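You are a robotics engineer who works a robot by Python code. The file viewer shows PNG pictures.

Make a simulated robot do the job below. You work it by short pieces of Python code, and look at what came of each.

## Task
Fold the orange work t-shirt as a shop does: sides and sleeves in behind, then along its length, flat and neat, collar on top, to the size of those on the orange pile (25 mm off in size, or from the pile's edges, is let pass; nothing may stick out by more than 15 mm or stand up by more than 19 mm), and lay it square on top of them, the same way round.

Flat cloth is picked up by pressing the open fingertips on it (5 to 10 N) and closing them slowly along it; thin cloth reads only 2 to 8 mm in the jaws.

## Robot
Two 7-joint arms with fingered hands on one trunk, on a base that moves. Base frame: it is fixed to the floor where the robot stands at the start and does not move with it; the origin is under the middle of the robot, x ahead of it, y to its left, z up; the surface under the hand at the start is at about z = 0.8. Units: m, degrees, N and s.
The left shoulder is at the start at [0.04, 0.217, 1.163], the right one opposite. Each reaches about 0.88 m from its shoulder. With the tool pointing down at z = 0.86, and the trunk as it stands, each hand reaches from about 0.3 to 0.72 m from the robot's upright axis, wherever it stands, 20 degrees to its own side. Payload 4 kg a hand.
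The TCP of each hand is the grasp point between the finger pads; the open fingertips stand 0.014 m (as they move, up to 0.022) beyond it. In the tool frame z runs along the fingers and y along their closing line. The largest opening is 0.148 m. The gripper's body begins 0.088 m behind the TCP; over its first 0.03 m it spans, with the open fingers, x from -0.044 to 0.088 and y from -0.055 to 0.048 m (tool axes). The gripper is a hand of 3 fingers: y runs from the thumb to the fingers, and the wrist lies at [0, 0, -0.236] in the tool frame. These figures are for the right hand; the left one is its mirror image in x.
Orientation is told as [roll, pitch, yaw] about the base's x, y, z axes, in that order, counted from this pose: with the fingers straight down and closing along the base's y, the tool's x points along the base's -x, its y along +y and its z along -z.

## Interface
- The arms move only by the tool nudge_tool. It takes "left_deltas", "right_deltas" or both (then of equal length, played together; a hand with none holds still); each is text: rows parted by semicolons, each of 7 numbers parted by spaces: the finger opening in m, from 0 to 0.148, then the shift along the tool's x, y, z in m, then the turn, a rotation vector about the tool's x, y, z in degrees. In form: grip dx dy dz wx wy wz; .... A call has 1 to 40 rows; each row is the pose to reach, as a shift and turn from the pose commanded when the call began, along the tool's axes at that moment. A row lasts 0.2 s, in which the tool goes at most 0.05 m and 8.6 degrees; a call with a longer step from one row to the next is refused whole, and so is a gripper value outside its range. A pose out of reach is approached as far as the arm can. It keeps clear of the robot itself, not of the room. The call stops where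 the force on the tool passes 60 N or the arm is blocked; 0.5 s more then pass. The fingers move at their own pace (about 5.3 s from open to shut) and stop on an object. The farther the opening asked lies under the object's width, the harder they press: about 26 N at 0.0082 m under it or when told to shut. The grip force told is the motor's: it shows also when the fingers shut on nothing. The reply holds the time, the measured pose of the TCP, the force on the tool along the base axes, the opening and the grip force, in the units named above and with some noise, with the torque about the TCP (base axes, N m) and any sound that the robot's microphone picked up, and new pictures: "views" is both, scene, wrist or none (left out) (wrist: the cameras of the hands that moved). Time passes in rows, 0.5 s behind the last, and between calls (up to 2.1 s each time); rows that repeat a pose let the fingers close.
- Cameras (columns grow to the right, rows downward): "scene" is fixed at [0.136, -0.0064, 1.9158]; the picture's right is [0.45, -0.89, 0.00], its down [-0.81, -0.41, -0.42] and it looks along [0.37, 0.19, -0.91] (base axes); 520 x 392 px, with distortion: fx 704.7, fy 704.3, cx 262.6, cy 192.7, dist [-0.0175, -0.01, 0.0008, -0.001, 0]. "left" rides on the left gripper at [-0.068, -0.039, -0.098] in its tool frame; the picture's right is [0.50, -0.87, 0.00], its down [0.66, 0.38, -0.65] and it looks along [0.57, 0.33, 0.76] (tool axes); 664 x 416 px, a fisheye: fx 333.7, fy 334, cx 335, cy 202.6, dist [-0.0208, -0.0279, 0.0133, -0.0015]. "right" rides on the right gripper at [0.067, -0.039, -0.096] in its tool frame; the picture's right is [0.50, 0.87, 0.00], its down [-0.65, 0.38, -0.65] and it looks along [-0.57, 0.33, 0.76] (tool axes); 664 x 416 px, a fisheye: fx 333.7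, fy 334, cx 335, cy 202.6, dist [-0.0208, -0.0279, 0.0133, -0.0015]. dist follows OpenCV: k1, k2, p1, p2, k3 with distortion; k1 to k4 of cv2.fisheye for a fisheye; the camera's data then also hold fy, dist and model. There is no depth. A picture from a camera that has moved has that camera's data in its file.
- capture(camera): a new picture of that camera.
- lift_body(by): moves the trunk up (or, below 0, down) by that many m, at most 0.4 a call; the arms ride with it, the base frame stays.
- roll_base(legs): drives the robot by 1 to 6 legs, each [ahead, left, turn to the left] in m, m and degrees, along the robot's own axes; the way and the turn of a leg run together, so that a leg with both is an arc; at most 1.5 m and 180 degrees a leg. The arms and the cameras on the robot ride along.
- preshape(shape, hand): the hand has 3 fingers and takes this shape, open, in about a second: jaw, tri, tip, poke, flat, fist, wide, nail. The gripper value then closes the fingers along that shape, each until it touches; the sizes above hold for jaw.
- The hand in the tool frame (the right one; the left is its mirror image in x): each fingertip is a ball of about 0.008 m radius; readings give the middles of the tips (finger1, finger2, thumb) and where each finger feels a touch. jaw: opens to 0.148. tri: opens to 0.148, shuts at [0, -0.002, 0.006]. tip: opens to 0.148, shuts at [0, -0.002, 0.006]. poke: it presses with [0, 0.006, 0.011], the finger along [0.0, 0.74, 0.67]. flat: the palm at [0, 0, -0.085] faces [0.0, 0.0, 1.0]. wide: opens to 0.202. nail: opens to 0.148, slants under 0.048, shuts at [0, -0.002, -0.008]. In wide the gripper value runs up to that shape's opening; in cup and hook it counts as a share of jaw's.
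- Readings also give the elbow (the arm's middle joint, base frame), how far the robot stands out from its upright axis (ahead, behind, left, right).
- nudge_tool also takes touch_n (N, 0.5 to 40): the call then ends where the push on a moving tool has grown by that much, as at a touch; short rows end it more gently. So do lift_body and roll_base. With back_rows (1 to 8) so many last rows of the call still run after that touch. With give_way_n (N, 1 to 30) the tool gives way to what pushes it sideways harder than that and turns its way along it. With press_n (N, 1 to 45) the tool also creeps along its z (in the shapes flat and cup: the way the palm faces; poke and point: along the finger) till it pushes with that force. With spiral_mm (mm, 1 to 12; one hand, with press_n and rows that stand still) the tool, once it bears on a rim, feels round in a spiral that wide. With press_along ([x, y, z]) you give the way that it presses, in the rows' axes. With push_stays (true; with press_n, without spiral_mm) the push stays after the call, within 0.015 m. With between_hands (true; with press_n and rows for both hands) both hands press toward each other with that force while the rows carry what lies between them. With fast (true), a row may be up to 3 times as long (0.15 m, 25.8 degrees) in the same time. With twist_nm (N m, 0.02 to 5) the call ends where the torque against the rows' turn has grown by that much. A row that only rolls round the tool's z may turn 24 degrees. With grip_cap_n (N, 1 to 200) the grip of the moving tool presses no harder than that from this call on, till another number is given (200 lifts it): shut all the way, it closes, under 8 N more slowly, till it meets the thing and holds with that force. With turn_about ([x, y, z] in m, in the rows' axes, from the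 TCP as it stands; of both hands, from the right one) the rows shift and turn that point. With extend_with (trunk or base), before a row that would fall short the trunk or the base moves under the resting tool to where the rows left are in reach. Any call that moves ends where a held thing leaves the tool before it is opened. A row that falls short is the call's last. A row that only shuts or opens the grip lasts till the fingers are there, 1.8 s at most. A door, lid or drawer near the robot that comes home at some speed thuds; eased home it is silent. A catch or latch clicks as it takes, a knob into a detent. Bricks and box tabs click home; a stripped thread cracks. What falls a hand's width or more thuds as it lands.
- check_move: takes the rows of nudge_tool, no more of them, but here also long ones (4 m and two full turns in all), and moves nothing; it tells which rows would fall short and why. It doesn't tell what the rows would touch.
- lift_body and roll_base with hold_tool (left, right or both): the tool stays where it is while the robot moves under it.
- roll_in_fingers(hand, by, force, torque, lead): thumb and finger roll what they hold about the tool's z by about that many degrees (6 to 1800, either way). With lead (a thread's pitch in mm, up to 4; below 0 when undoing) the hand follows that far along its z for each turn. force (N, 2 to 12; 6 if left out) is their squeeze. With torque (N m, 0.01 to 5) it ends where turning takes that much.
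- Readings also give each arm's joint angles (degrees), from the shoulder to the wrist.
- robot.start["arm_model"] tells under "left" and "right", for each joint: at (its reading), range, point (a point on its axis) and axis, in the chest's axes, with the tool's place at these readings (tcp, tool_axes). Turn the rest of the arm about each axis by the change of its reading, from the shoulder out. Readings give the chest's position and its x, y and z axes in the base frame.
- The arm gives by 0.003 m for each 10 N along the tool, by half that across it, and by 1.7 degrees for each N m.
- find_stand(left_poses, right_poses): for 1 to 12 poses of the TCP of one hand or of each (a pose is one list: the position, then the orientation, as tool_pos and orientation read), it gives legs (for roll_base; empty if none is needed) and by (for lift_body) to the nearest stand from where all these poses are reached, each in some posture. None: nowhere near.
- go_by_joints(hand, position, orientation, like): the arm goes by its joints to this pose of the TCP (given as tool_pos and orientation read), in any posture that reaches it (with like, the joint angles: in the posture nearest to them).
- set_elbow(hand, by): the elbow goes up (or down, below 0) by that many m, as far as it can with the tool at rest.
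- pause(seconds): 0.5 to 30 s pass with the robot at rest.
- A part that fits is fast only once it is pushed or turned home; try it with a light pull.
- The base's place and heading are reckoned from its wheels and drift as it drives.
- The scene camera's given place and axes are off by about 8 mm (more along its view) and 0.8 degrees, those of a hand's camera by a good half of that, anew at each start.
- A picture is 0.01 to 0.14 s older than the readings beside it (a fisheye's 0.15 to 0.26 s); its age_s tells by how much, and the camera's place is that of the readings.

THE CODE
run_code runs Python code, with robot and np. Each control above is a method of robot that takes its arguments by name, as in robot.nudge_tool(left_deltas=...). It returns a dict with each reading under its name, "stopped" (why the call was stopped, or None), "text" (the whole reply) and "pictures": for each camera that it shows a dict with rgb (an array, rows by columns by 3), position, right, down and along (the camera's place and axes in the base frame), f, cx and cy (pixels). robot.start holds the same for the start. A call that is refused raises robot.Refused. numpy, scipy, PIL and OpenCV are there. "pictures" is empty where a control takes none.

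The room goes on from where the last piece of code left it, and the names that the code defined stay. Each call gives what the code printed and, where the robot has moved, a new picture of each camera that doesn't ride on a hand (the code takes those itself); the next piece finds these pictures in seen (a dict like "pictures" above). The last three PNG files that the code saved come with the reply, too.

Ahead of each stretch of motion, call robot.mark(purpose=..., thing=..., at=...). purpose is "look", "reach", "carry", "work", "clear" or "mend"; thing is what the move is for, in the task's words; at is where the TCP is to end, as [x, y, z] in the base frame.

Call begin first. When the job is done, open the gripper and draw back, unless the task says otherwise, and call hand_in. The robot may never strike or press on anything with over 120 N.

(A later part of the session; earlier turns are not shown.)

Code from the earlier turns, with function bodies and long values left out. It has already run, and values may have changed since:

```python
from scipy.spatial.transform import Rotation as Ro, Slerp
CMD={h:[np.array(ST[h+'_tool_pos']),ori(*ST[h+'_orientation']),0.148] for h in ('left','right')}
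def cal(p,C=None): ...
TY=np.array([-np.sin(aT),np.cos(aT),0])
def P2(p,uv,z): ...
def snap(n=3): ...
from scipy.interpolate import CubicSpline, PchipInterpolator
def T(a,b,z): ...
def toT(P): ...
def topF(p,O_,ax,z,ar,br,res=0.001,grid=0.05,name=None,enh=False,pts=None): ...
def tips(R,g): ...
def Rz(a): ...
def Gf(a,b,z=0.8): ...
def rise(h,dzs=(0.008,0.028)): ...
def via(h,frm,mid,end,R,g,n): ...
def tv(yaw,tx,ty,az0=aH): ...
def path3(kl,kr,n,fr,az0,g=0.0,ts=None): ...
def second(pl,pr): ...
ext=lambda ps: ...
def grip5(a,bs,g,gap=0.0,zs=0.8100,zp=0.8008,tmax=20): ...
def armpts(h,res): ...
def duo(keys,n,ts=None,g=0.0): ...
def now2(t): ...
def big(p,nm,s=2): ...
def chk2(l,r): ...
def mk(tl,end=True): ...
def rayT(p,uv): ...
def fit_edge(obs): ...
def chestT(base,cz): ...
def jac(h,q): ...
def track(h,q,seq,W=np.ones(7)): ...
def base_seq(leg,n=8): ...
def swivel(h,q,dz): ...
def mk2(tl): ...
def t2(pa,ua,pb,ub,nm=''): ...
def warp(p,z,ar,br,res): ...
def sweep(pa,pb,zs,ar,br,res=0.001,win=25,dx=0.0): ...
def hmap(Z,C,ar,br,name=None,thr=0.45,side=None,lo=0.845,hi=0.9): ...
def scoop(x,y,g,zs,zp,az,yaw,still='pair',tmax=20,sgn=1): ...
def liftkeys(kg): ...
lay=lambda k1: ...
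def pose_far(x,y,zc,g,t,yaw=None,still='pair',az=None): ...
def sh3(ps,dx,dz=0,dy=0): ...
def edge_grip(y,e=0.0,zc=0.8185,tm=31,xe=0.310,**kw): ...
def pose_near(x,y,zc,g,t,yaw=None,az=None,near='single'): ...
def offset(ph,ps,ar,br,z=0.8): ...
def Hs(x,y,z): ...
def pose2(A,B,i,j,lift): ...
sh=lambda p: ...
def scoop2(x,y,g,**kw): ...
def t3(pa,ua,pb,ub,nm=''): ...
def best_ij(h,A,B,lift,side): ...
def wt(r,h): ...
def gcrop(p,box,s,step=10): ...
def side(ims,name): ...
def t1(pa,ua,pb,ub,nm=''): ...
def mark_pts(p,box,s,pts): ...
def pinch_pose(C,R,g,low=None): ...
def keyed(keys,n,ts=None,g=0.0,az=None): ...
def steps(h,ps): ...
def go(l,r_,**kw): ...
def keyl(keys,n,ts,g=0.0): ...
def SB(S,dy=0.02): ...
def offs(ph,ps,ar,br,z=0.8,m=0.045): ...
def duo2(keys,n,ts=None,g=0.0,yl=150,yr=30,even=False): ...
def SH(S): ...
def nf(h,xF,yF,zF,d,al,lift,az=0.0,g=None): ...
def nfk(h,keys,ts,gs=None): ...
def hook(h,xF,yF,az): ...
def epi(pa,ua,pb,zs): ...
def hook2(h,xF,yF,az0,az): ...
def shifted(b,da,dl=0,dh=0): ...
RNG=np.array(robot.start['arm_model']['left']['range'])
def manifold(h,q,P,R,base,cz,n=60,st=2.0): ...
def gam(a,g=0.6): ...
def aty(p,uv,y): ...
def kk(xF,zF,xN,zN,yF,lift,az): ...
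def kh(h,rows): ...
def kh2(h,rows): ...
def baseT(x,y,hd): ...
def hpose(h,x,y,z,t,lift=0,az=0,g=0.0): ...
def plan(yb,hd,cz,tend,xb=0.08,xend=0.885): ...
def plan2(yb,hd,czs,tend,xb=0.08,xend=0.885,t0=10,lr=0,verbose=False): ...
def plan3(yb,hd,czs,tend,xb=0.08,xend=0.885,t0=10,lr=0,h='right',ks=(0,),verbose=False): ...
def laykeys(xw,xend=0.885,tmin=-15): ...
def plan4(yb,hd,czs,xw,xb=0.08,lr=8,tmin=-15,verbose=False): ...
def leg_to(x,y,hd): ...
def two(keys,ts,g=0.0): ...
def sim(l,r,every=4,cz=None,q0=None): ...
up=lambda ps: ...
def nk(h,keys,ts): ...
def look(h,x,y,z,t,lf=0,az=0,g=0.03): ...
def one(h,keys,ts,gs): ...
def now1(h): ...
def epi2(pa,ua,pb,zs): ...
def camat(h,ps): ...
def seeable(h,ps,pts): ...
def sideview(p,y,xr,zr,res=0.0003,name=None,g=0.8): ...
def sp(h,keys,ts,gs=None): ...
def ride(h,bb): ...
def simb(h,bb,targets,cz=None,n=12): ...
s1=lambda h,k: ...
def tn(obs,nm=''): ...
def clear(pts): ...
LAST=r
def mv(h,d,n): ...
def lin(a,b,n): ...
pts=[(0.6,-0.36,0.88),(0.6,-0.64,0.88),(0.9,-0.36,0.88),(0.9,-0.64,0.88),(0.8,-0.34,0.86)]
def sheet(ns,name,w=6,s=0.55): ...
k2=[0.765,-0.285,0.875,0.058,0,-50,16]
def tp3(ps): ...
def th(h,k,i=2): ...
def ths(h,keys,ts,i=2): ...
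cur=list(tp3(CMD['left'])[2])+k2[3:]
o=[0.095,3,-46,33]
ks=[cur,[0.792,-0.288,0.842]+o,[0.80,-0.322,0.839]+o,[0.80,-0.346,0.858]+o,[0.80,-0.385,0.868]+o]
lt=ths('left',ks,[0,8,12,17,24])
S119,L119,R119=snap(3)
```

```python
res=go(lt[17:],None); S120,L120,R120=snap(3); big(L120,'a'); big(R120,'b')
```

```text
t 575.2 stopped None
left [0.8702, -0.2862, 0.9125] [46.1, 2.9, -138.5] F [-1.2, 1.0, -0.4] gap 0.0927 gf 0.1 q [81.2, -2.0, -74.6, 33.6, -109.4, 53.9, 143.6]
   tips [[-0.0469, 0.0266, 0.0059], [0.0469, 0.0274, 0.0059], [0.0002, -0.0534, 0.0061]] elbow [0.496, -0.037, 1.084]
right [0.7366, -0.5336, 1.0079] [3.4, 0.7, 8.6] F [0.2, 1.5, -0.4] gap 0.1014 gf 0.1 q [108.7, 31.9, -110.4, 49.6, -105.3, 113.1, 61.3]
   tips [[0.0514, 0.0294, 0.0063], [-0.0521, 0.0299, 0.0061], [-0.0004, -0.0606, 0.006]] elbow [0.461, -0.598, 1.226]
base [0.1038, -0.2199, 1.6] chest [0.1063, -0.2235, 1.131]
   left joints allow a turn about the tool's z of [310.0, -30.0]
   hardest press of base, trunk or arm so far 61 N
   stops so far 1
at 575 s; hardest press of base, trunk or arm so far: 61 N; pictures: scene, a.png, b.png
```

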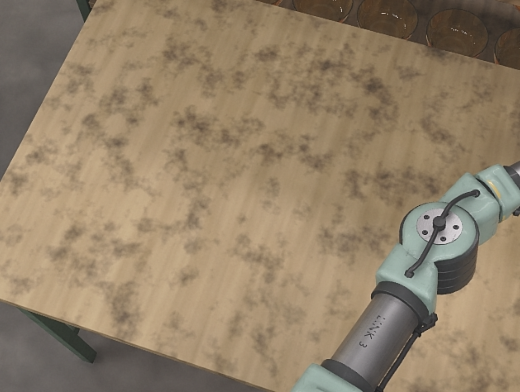

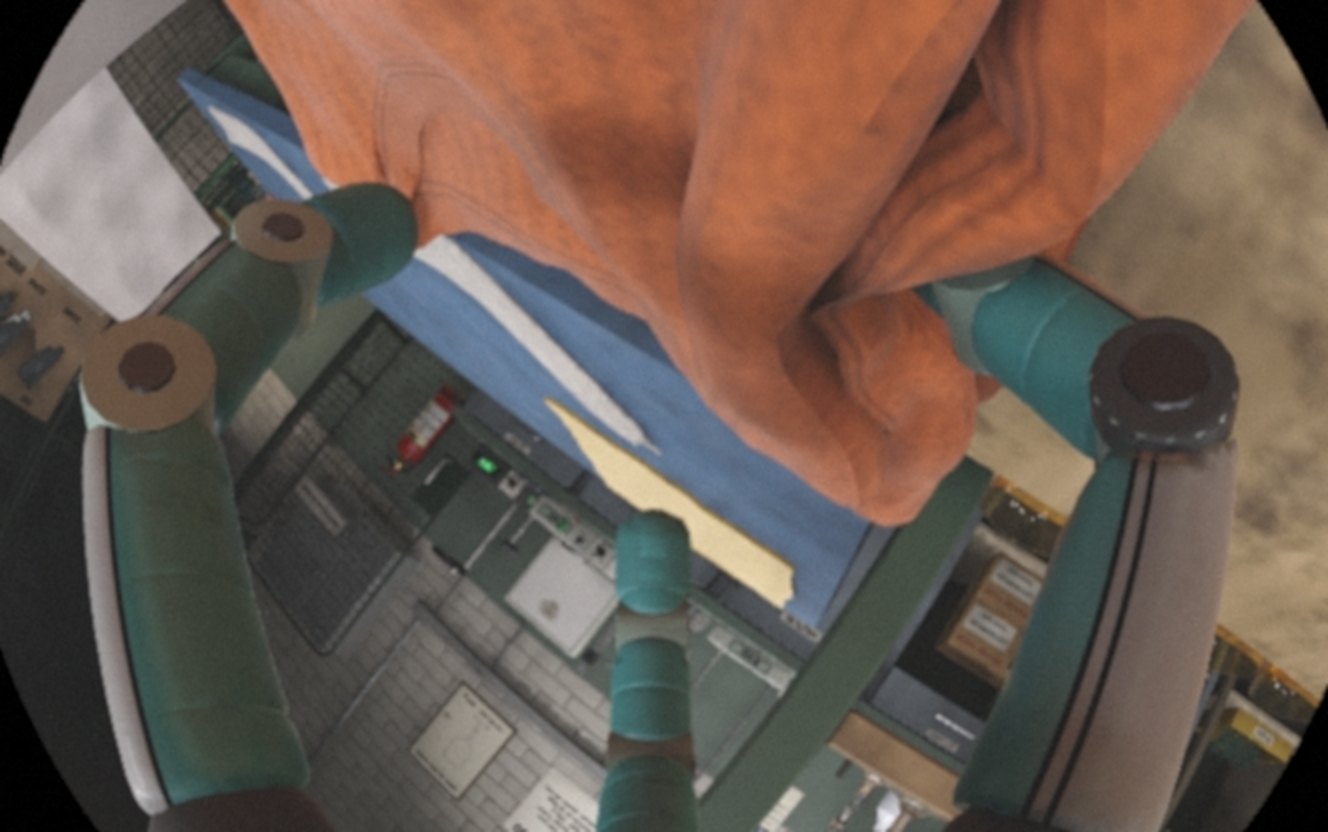

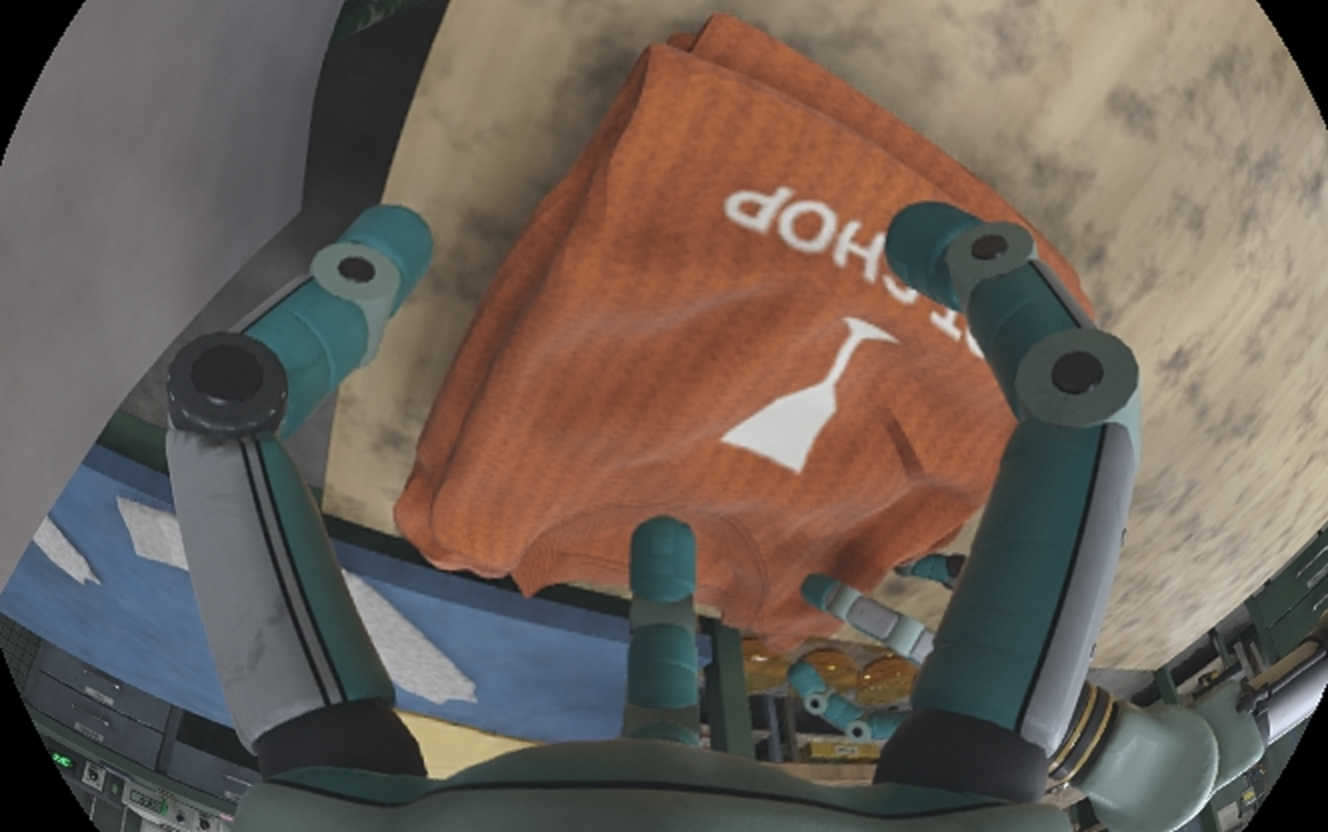

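```python
a=topF(R119,(0,0),8.7,0.875,(0.54,0.98),(-0.70,-0.29),0.0006,0.05); b=topF(R120,(0,0),8.7,0.875,(0.54,0.98),(-0.70,-0.29),0.0006,0.05)
side([a,b],'a.png'); side([gcrop(R119,(290,0,420,90),6),gcrop(R120,(290,0,420,90),6)],'b.png'); print(wt(LAST,'left'))
```

```text
[array([ 0.8682, -0.4091,  0.9305]), array([ 0.7892, -0.4594,  0.9252]), array([ 0.8012, -0.3858,  0.8699])]
at 575 s; hardest press of base, trunk or arm so far: 61 N; pictures: a.png, b.png
```

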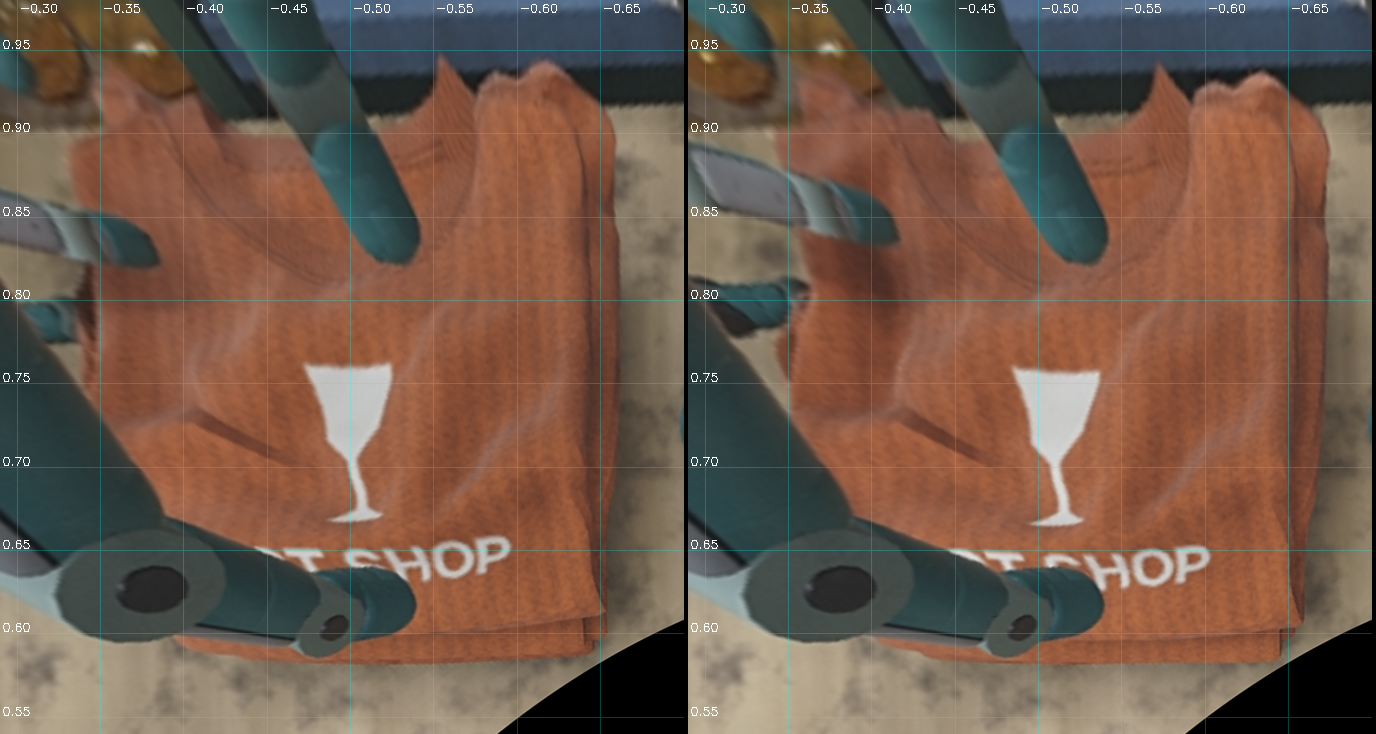

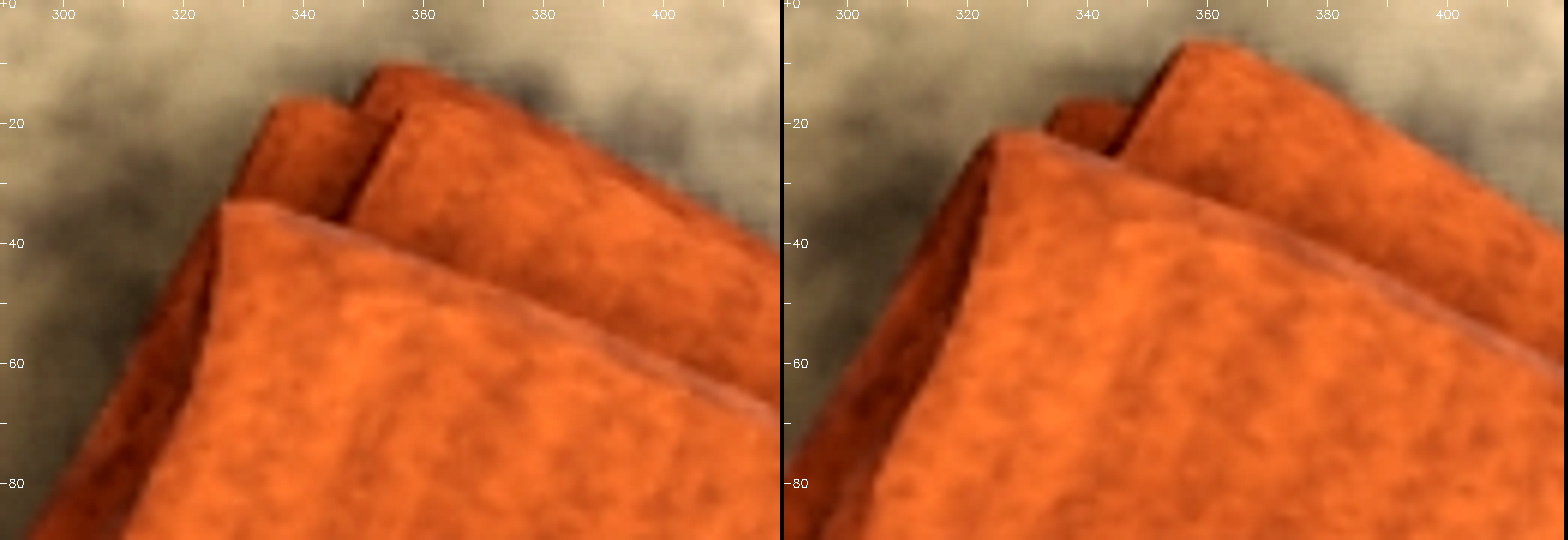

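```python
kr0=[0.645,-0.61,1.01,0.105,0,-4,0]
curR=list(tp3(CMD['right'])[2])+kr0[3:]; print(np.round(curR,3))
for lf,az,d,x in ((-38,-90,0.065,0.79),(-38,-100,0.065,0.79),(-35,-95,0.07,0.80),(-30,-95,0.08,0.78),(-30,-100,0.08,0.76)):
    o=[d,0,lf,az]
    ks=[curR,[0.73,-0.675,0.96,0.085,0,lf*.7,az*.7],[x,-0.694,0.895]+o,[x,-0.692,0.862]+o,[x,-0.655,0.864]+o]
    r=ths('right',ks,[0,10,17,21,28]); print(lf,az,x,end=' '); sim(None,r,every=2); print(steps('right',r),tp3(r[-1]).round(3).tolist())
```

```text
[ 0.647 -0.699  0.998  0.105  0.    -4.     0.   ]
-38 -90 0.79 right j4min -440.0 err 0.4523 margin -442.0 j 4 clear 0.061 end [-282. -365.   69. -319.  -20.  283. -383.]
[0.143, 0.138, 0.127, 0.114, 0.111, 0.108, 0.11, 0.115, 0.118, 0.119, 0.12, 0.125, 0.135, 0.149]
(np.float64(0.0162), np.float64(8.3)) [[0.834, -0.623, 0.899], [0.834, -0.688, 0.899], [0.79, -0.655, 0.864]]
-38 -100 0.79 right j4min -7.0 err 0.1517 margin -21.0 j 7 clear 0.061 end [  93.   27. -115.   44.  -99.   47.  193.]
[0.144, 0.138, 0.128, 0.061, 0.113, 0.118, 0.125, 0.134, 0.139, 0.139, 0.141, 0.146, 0.149, 0.154]
(np.float64(0.017), np.float64(9.08)) [[0.839, -0.631, 0.899], [0.828, -0.695, 0.899], [0.79, -0.655, 0.864]]
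-35 -95 0.8 right j4min -1609.0 err 1.3292 margin -33689.0 j 7 clear 0.0 end [ -8487.  -8086. -15560.   4677.    754. -13297.  31555.]
[0.143, 0.141, 0.133, 0.007, 0.235, 0.362, 0.18, 0.124, 0.127, 0.126, 0.126, 0.141, 0.362, 0.258]
(np.float64(0.0165), np.float64(8.6)) [[0.853, -0.625, 0.899], [0.846, -0.694, 0.899], [0.8, -0.655, 0.864]]
-30 -95 0.78 right j4min -807.0 err 1.3306 margin -39052.0 j 4 clear 0.0 end [ -3871. -16176.  -7679.  39196.  -8615.  18783.  12274.]
[0.145, 0.144, 0.161, 0.362, 0.127, 0.125, 0.335, 0.126, 0.125, 0.047, 0.362, 0.362, 0.362, 0.015]
(np.float64(0.0171), np.float64(8.46)) [[0.843, -0.62, 0.899], [0.836, -0.7, 0.899], [0.78, -0.655, 0.864]]
-30 -100 0.76 right j4min -37.0 err 1.1812 margin -4973.0 j 5 clear 0.0 end [-3884. -1777. -1129.  1118. -4835.  1883. -2713.]
[0.147, 0.15, 0.099, 0.136, 0.001, 0.2, 0.362, 0.216, 0.133, 0.133, 0.134, 0.139, 0.149, 0.163]
(np.float64(0.0191), np.float64(8.86)) [[0.826, -0.626, 0.899], [0.812, -0.705, 0.899], [0.76, -0.655, 0.864]]
at 575 s; hardest press of base, trunk or arm so far: 61 N; pictures: none, as the robot has not moved
```

```python
def wpath(h,end,n,up=0.0,frm=None,side_=0.0):
    "wrist on a straight line (with an arch), orientation slerped"
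    P0,R0,g0=frm or CMD[h]; P1,R1,g1=end; W0=P0-0.236*R0[:,2]; W1=P1-0.236*R1[:,2]; sl=Slerp([0,1],Ro.from_matrix([R0,R1])); out=[]
    for k in range(1,n+1):
        u=k/n; s=0.5*u+0.5*(3*u*u-2*u**3); R=sl(min(s,1)).as_matrix(); W=W0+(W1-W0)*s+np.sin(np.pi*s)*(up*np.array([0,0,1.])+side_*TY)
        out.append((W+0.236*R[:,2],R,g0+(g1-g0)*u))
    return out
def rolled(h,k,i,roll):
    P,R,g=s1(h,[0,0,0]+list(k[3:])); R=R@Rz(roll); return (T(*k[:3])-tips(R,g)[i],R,g)
print(RNG)
for lf,az,d,x in ((-42,-90,0.06,0.78),(-42,-85,0.06,0.78),(-45,-90,0.06,0.79),(-45,-82,0.06,0.80)):
    o=[d,0,lf,az]
    r=wpath('right',th('right',[x,-0.692,0.90]+o),16); r+=ths('right',[[x,-0.692,0.90]+o,[x,-0.692,0.862]+o,[x,-0.655,0.864]+o],[0,4,11])
    print(lf,az,x,end=' '); sim(None,r,every=2); print(steps('right',r),tp3(r[-1]).round(3).tolist())
```

```text
[[ -66.  170.]
 [ -23.  147.]
 [-147.  147.]
 [   2.  144.]
 [-164.  164.]
 [-164.  164.]
 [-172.  172.]]
-42 -90 0.78 right j4min 47.0 err 0.0 margin -10.0 j 7 clear 0.104 end [  81.   36.  -85.   55. -120.   53.  182.]
[0.136, 0.128, 0.122, 0.116, 0.112, 0.108, 0.106, 0.105, 0.105, 0.107, 0.108, 0.11, 0.114, 0.12]
(np.float64(0.0154), np.float64(7.51)) [[0.819, -0.625, 0.899], [0.819, -0.685, 0.899], [0.78, -0.655, 0.864]]
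-42 -85 0.78 right j4min 44.0 err 0.0 margin -0.0 j 7 clear 0.102 end [  81.   36.  -84.   52. -114.   52.  172.]
[0.136, 0.128, 0.121, 0.115, 0.11, 0.106, 0.103, 0.102, 0.102, 0.104, 0.105, 0.107, 0.11, 0.116]
(np.float64(0.0152), np.float64(7.17)) [[0.816, -0.622, 0.899], [0.821, -0.682, 0.899], [0.78, -0.655, 0.864]]
-45 -90 0.79 right j4min 47.0 err 0.0 margin -12.0 j 7 clear 0.105 end [  80.   36.  -84.   54. -121.   49.  184.]
[0.136, 0.128, 0.121, 0.116, 0.111, 0.108, 0.106, 0.105, 0.106, 0.108, 0.108, 0.11, 0.115, 0.121]
(np.float64(0.016), np.float64(7.59)) [[0.827, -0.625, 0.901], [0.827, -0.685, 0.901], [0.79, -0.655, 0.864]]
-45 -82 0.8 right j4min 34.0 err 0.0 margin 10.0 j 7 clear 0.1 end [  80.   33.  -82.   45. -107.   48.  162.]
[0.136, 0.128, 0.122, 0.117, 0.113, 0.111, 0.108, 0.102, 0.1, 0.1, 0.101, 0.108, 0.119, 0.123]
(np.float64(0.0164), np.float64(7.05)) [[0.832, -0.62, 0.901], [0.841, -0.68, 0.901], [0.8, -0.655, 0.864]]
at 575 s; hardest press of base, trunk or arm so far: 61 N; pictures: none, as the robot has not moved
```

```python
oR=[0.062,0,-43,-82]; x=0.79
r=wpath('right',th('right',[x,-0.690,0.91]+oR),15)+ths('right',[[x,-0.690,0.91]+oR,[x,-0.692,0.861]+oR],[0,5])
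sim(None,r,every=2)
robot.mark(purpose="reach",thing="orange t-shirt, right edge",at=[float(v) for v in r[-1][0]])
res=go(None,r[:11],grip_cap_n=8); S121,L121,R121=snap(3); big(R121,'b'); print(toT(np.array(res['right_elbow'])))
```

```text
right j4min 37.0 err 0.0 margin 20.0 j 7 clear 0.101 end [  80.   33.  -80.   37. -102.   52.  150.]
[0.136, 0.128, 0.121, 0.116, 0.112, 0.11, 0.108, 0.103, 0.102, 0.101]
t 578.3 stopped None
left [0.8703, -0.286, 0.9124] [46.1, 2.9, -138.4] F [-0.9, 0.9, -0.5] gap 0.0935 gf 0.0 q [81.2, -2.0, -74.6, 33.6, -109.4, 53.9, 143.7]
   tips [[-0.0469, 0.0266, 0.0059], [0.0469, 0.0274, 0.0059], [-0.0006, -0.0552, 0.0062]] elbow [0.496, -0.037, 1.084]
right [0.8711, -0.5271, 0.9476] [35.2, -4.9, -55.3] F [-1.1, -0.3, 0.1] gap 0.0675 gf 0.0 q [89.5, 35.3, -85.1, 45.5, -101.7, 69.1, 133.5]
   tips [[0.0363, 0.0206, 0.0066], [-0.0372, 0.0215, 0.0051], [-0.0006, -0.042, 0.0059]] elbow [0.466, -0.616, 1.132]
base [0.1038, -0.2199, 1.6] chest [0.1064, -0.2236, 1.131]
   right joints allow a turn about the tool's z of [40.0, -300.0]
   hardest press of base, trunk or arm so far 61 N
   stops so far 1
[ 0.36746149 -0.67939978  1.132     ]
at 578 s; hardest press of base, trunk or arm so far: 61 N; pictures: scene, b.png
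```

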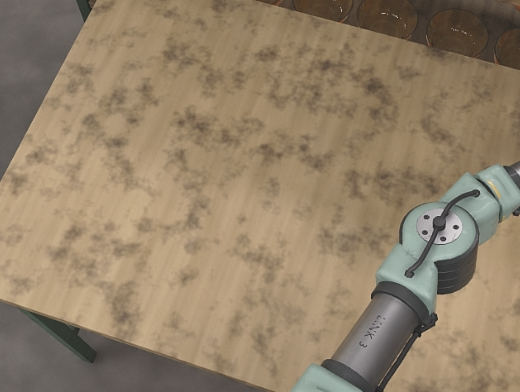

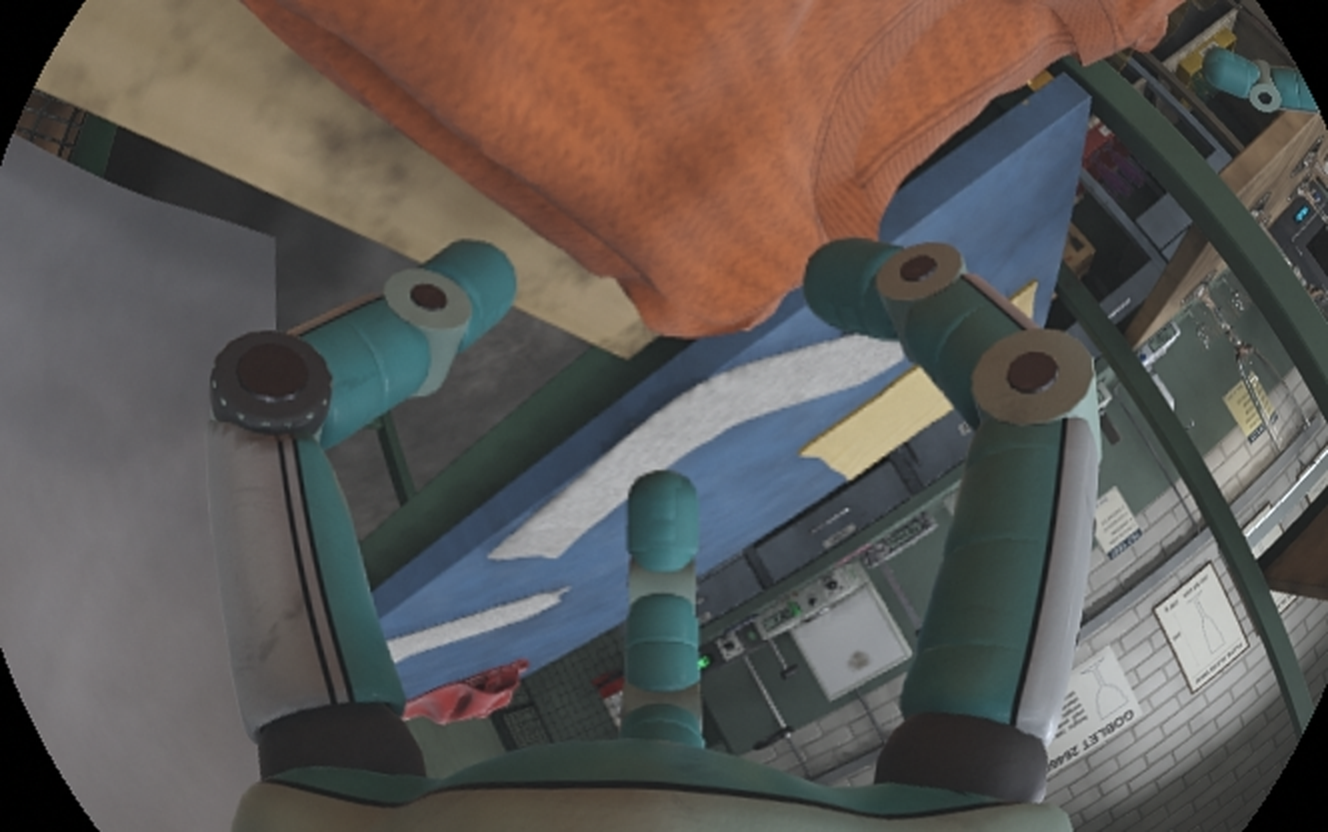

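```python
print(toT(cal(R121)['position']))
side([topF(R121,(0,0),8.7,0.862,(0.70,0.98),(-0.72,-0.33),0.0005,0.02,enh=True),topF(R120,(0,0),8.7,0.862,(0.70,0.98),(-0.72,-0.55),0.0005,0.02,enh=True)],'a.png')
tn([(R120,(397,505)),(R121,(643,325))],'hem corner R'); tn([(R120,(413,468)),(R121,(615,277))],'kink')
for z in (0.85,0.86): print(z,[toT(P2(R121,u,z)).round(3).tolist() for u in ((245,5),(400,135),(520,218),(600,273))],[toT(P2(R120,u,z)).round(3).tolist() for u in ((540,205),(485,290),(445,380),(420,450))])
```

```text
[ 0.66277813 -0.61868859  1.00343211]
hem corner R [ 0.894 -0.673  0.868] 1.1
kink [ 0.879 -0.67   0.85 ] 0.3
0.85 [[0.698, -0.668, 0.85], [0.76, -0.673, 0.85], [0.818, -0.673, 0.85], [0.87, -0.673, 0.85]] [[0.693, -0.664, 0.85], [0.744, -0.67, 0.85], [0.805, -0.671, 0.85], [0.862, -0.67, 0.85]]
0.86 [[0.696, -0.665, 0.86], [0.754, -0.67, 0.86], [0.807, -0.67, 0.86], [0.857, -0.669, 0.86]] [[0.689, -0.664, 0.86], [0.737, -0.67, 0.86], [0.796, -0.671, 0.86], [0.851, -0.67, 0.86]]
at 578 s; hardest press of base, trunk or arm so far: 61 N; pictures: a.png
```

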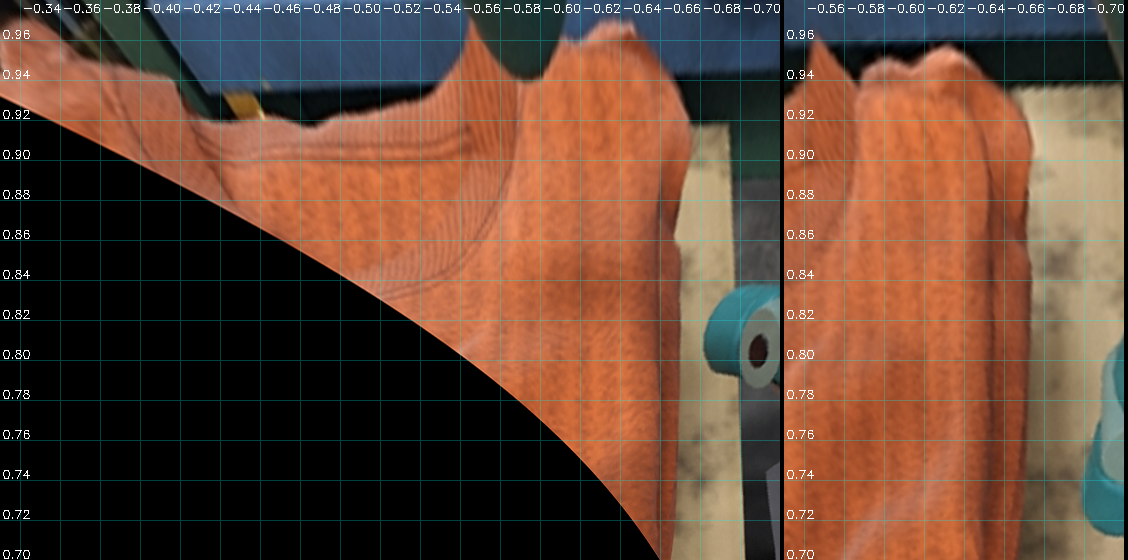

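```python
r2=r[11:]+ths('right',[[x,-0.692,0.861]+oR,[x,-0.675,0.860]+oR,[x,-0.654,0.864]+oR],[0,3,9])
sim(None,r2,every=2)
robot.mark(purpose="work",thing="orange t-shirt, right edge",at=[float(v) for v in r2[-1][0]])
res=go(None,r2[:9],quiet=True); print(res['stopped'],res['right_ft_force'],toT(np.array(res['right_elbow'])))
if not res['stopped'] and abs(res['right_ft_force'][1])<5: res=go(None,r2[9:])
S122,L122,R122=snap(3); big(L122,'a'); big(R122,'b')
```

```text
right j4min 37.0 err 0.0 margin 9.0 j 7 clear 0.101 end [  81.   34.  -83.   47. -108.   51.  163.]
[0.109, 0.105, 0.103, 0.102, 0.101, 0.113, 0.117, 0.119, 0.12]
None [-1.0, -1.0, 0.6] [ 0.3722421  -0.66799163  1.085     ]
t 583.7 stopped None
left [0.8702, -0.2862, 0.9124] [46.0, 2.9, -138.4] F [-1.0, 1.3, -0.1] gap 0.0935 gf 0.1 q [81.2, -2.0, -74.6, 33.7, -109.4, 53.9, 143.7]
   tips [[-0.0469, 0.0266, 0.0059], [0.0469, 0.0274, 0.0059], [-0.0006, -0.0552, 0.0062]] elbow [0.496, -0.037, 1.084]
right [0.9011, -0.5217, 0.894] [43.2, 0.1, -73.2] F [-0.3, -4.4, 0.9] gap 0.0538 gf 0.1 q [81.4, 34.4, -82.6, 48.5, -108.9, 50.9, 164.4]
   tips [[0.031, 0.0173, 0.0066], [-0.0315, 0.0172, 0.006], [-0.0007, -0.0362, 0.0062]] elbow [0.465, -0.611, 1.088]
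base [0.1038, -0.22, 1.6] chest [0.1063, -0.224, 1.131]
   right_touch [None, None, [0.0051, -0.0396, 0.0154]]
   right joints allow a turn about the tool's z of [10.0, -330.0]
   hardest press of base, trunk or arm so far 61 N
   stops so far 1
at 584 s; hardest press of base, trunk or arm so far: 61 N; pictures: scene, a.png, b.png
```

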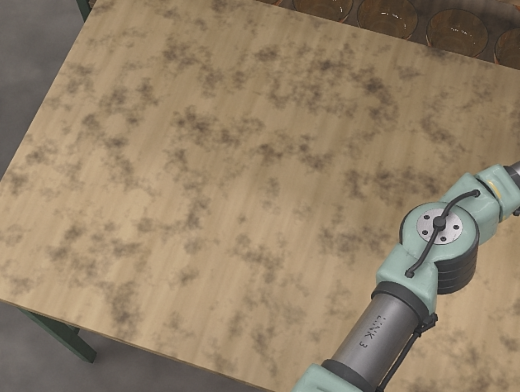

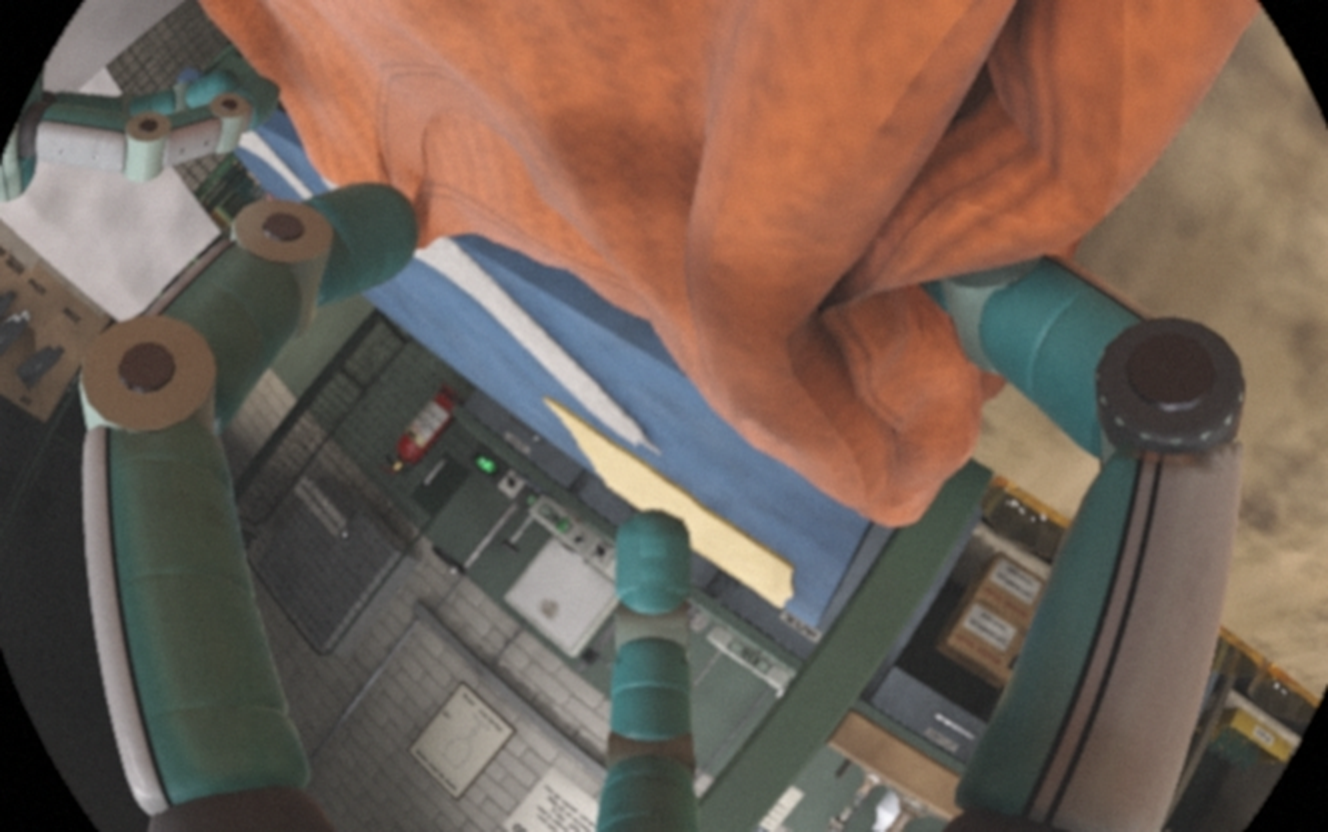

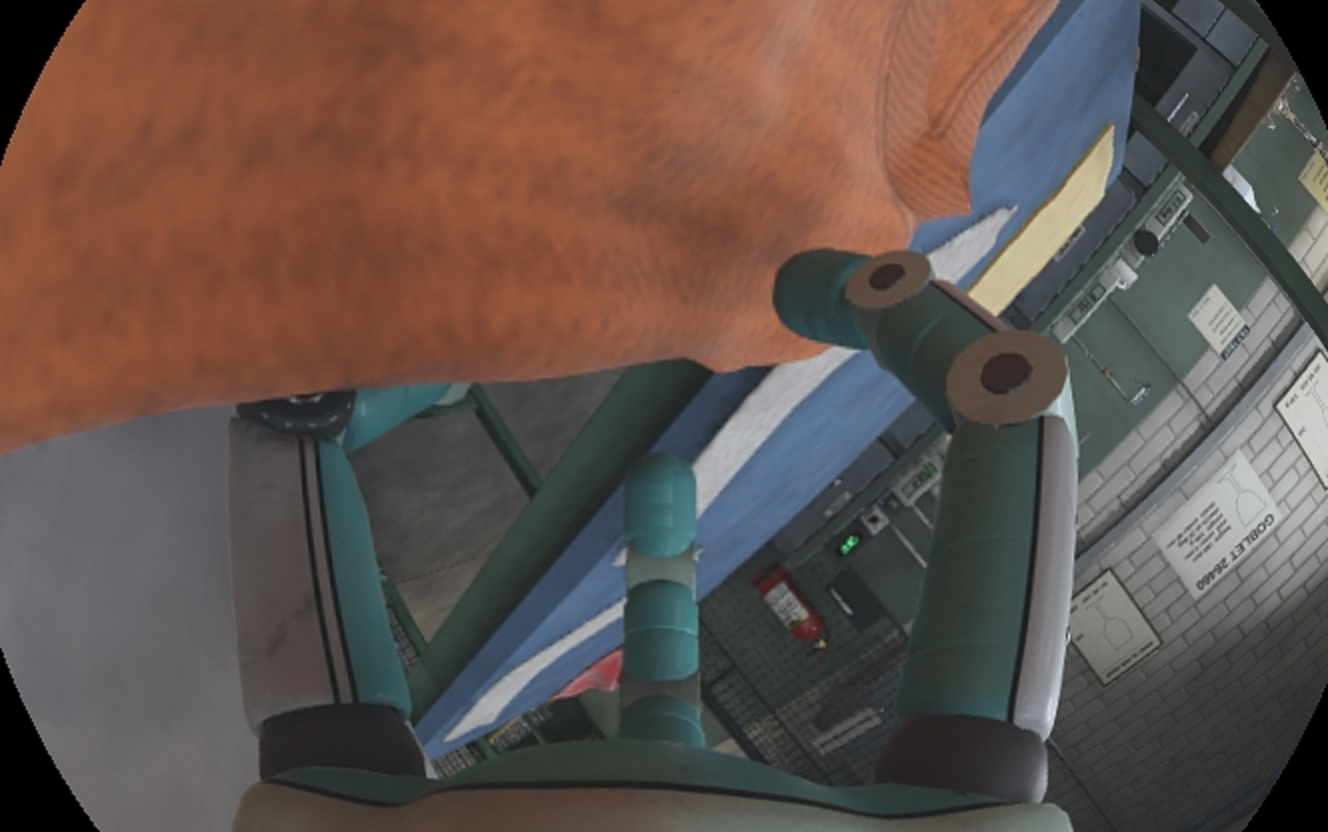

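```python
l=ths('left',[[0.80,-0.385,0.868]+o_ for o_ in [[0.095,3,-46,33]]]+[[0.785,-0.345,0.869,0.095,3,-46,33],[0.77,-0.305,0.875,0.095,3,-45,30]],[0,5,9])
l+=wpath('left',s1('left',[0.71,-0.325,0.975,0.10,0,-28,8]),11,frm=l[-1])
r=ths('right',[[x,-0.654,0.864]+oR,[x,-0.675,0.864]+oR,[x-0.003,-0.692,0.872]+oR,[x-0.01,-0.688,0.915]+oR],[0,3,5,9])
r+=wpath('right',th('right',[0.715,-0.695,0.965,0.095,0,-20,-35]),11,frm=r[-1])
sim(l,r,every=2); print(steps('left',l),steps('right',r)); print(seeable('right',r[-1],pts)); print(seeable('left',l[-1],pts))
robot.mark(purpose="clear",thing="orange t-shirt",at=[float(v) for v in l[-1][0]])
res=go(l,r); S123,L123,R123=snap(4); big(L123,'a'); big(R123,'b')
```

```text
left j4min 35.0 err 0.0 margin 17.0 j 7 clear 0.542 end [  92.   18.  -85.   64. -101.   85.  125.]
right j4min -3641.0 err 1.2168 margin -3643.0 j 4 clear 0.066 end [  459.   134.  -958. -3641.  -624.   519. -1761.]
[0.119, 0.115, 0.101, 0.101, 0.098, 0.103, 0.101, 0.102, 0.066, 0.362]
(np.float64(0.0115), np.float64(3.12)) (np.float64(0.0146), np.float64(5.9))
([[597.0, -78.0], [273.0, -142.0], [536.0, 150.0], [324.0, 211.0], [560.0, 75.0]], [0.638, -0.669, 1.074], 'lowest tip', np.float64(0.957))
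([[219.0, -64.0], [87.0, 65.0], [390.0, 255.0], [217.0, 223.0], [387.0, 167.0]], [0.635, -0.229, 1.026], 'lowest tip', np.float64(0.926))
Traceback (most recent call last):
  File "code258", line 7, in <module>
    res=go(l,r); S123,L123,R123=snap(4); big(L123,'a'); big(R123,'b')
  File "code138", line 7, in go
    c=chk2(l,r_); assert c.strip()=='every row is in reach',c
                         ^^^^^^^^^^^^^^^^^^^^^^^^^^^^^^^^^^
AssertionError: right hand would fall short: row 16, 17, 18, 19, 20 (row 16: the arm is stretched; short by 0.008 m and 6.0 degrees; no clear posture reaches the last pose from here; it does with the base 0.1 m ahead and 0.0 to the left; it does with the tool turned by [10.0, -27.0, -7.0] degrees about the base axes; with extend_with the robot looks for a place from which the rows are in reach)
at 584 s; hardest press of base, trunk or arm so far: 61 N; pictures: scene
```

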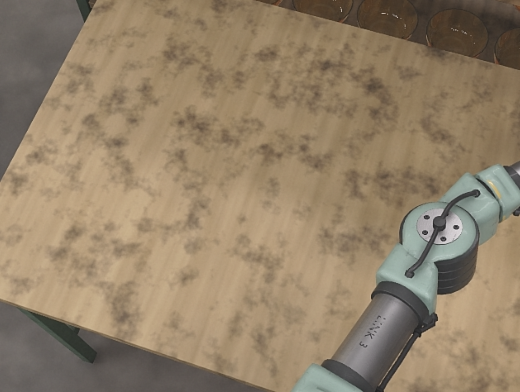

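```python
l=ths('left',[[0.80,-0.385,0.868,0.095,3,-46,33],[0.785,-0.345,0.869,0.095,3,-46,33],[0.77,-0.305,0.875,0.095,3,-45,30]],[0,5,9])
l+=wpath('left',s1('left',[0.69,-0.33,0.99,0.10,0,-25,5]),15,frm=l[-1])
r=ths('right',[[x,-0.654,0.864]+oR,[x,-0.675,0.864]+oR,[x-0.003,-0.690,0.872]+oR,[x-0.006,-0.688,0.915]+oR],[0,3,5,9])
r+=wpath('right',s1('right',kr0),15,frm=r[-1])
sim(l,r,every=2); print(steps('left',l),steps('right',r))
robot.mark(purpose="clear",thing="orange t-shirt",at=[float(v) for v in l[-1][0]])
res=go(l,r); S123,L123,R123=snap(4); big(L123,'a'); big(R123,'b')
```

```text
left j4min 35.0 err 0.0 margin 17.0 j 7 clear 0.542 end [  95.   17.  -87.   65. -101.   89.  124.]
right j4min 40.0 err 0.0 margin 11.0 j 7 clear 0.102 end [ 109.   33. -110.   50. -105.  113.   61.]
[0.119, 0.115, 0.103, 0.103, 0.102, 0.103, 0.104, 0.107, 0.111, 0.116, 0.123, 0.131]
(np.float64(0.0113), np.float64(2.63)) (np.float64(0.0162), np.float64(7.43))
t 590.2 stopped None
left [0.7246, -0.1934, 0.9834] [24.9, -0.1, -166.3] F [0.1, -0.2, -0.6] gap 0.098 gf 0.1 q [95.4, 17.8, -86.5, 66.7, -101.6, 89.0, 124.3]
   tips [[-0.0488, 0.0291, 0.0057], [0.0504, 0.0298, 0.006], [0.0009, -0.0568, 0.0062]] elbow [0.487, 0.088, 1.167]
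right [0.7348, -0.5356, 1.0133] [3.9, -0.1, 8.7] F [0.3, 1.1, -0.4] gap 0.103 gf 0.0 q [109.1, 33.1, -109.6, 51.0, -105.4, 112.9, 61.6]
   tips [[0.0523, 0.03, 0.0062], [-0.0527, 0.0301, 0.0059], [-0.0009, -0.0595, 0.0059]] elbow [0.457, -0.605, 1.228]
base [0.1038, -0.2199, 1.6] chest [0.1062, -0.2231, 1.1309]
   left joints allow a turn about the tool's z of [290.0, -50.0]
   right joints allow a turn about the tool's z of [110.0, -230.0]
   hardest press of base, trunk or arm so far 61 N
   stops so far 1
at 590 s; hardest press of base, trunk or arm so far: 61 N; pictures: scene, a.png, b.png
```

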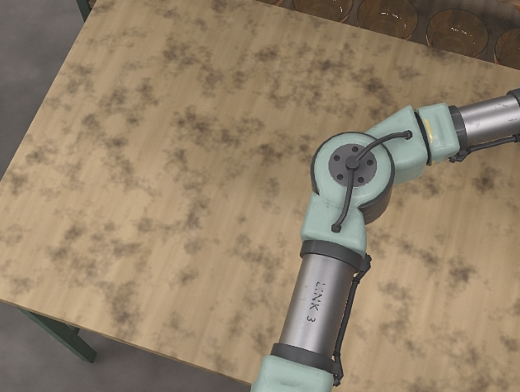

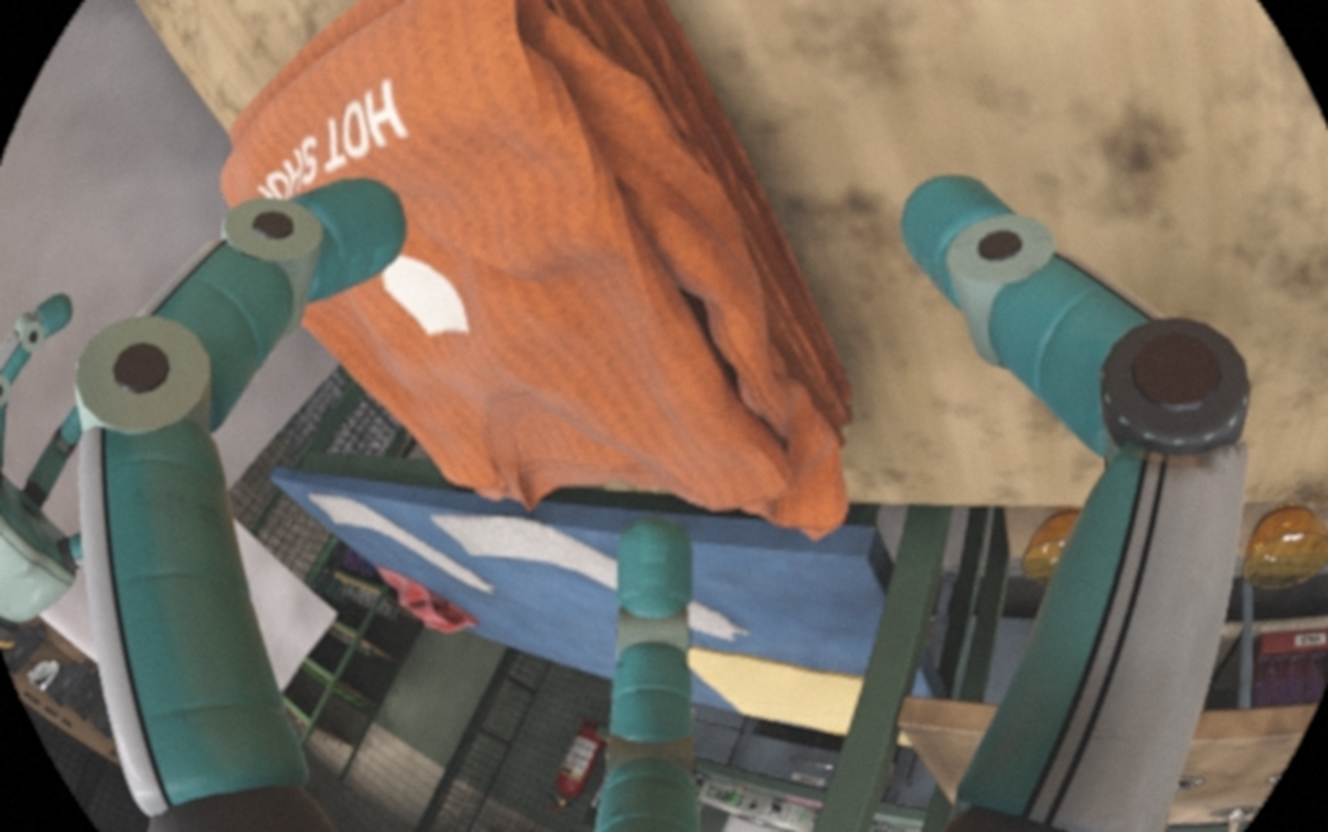

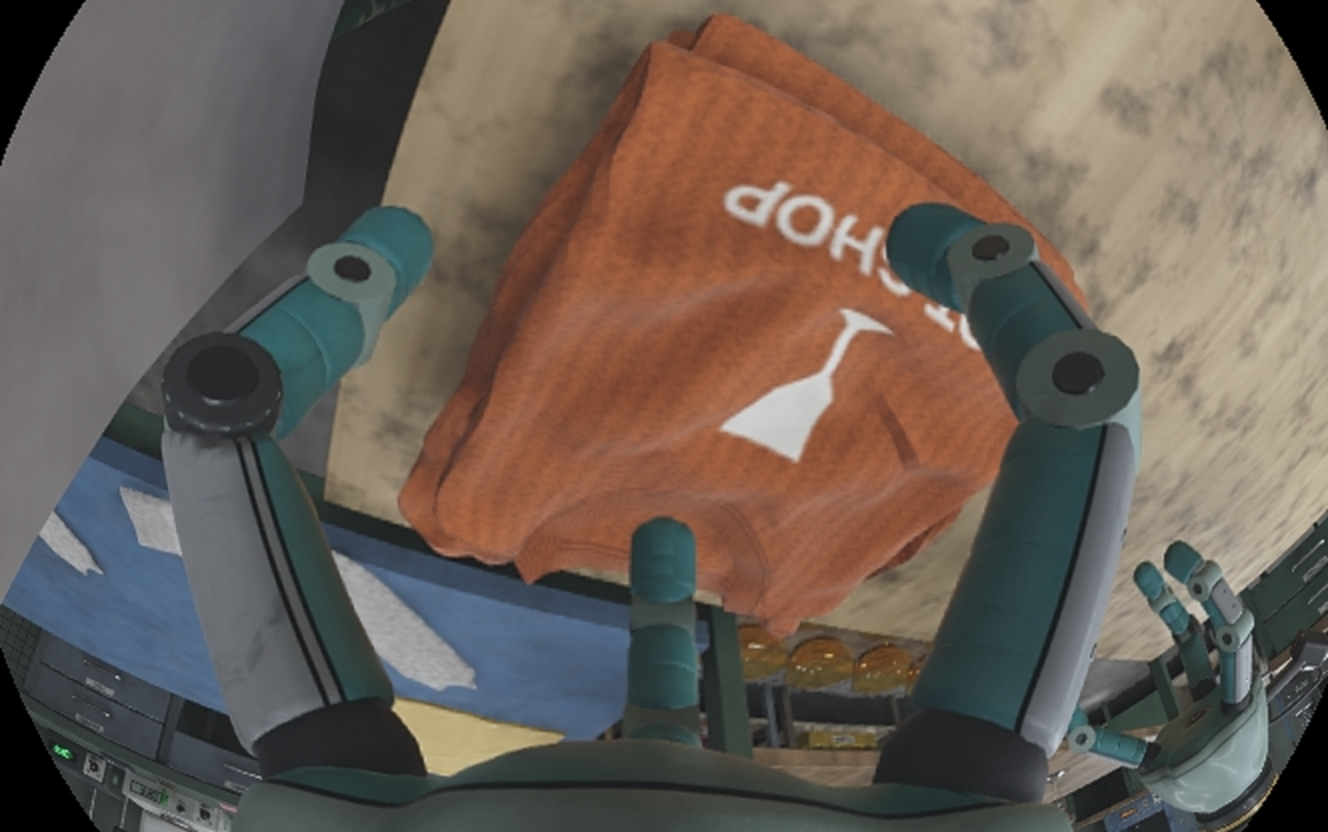

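```python
a=topF(L123,(0,0),8.7,0.87,(0.54,0.98),(-0.70,-0.29),0.0006,0.02); b=topF(R123,(0,0),8.7,0.87,(0.54,0.98),(-0.70,-0.29),0.0006,0.02)
side([a,b],'a.png'); print(toT(cal(L123)['position']),toT(cal(R123)['position']))
side([gcrop(L123,(230,0,450,290),4)],'b.png')
```

```text
[ 0.61904838 -0.23247717  1.04663409] [ 0.56787788 -0.6869732   1.11468475]
at 590 s; hardest press of base, trunk or arm so far: 61 N; pictures: a.png, b.png
```

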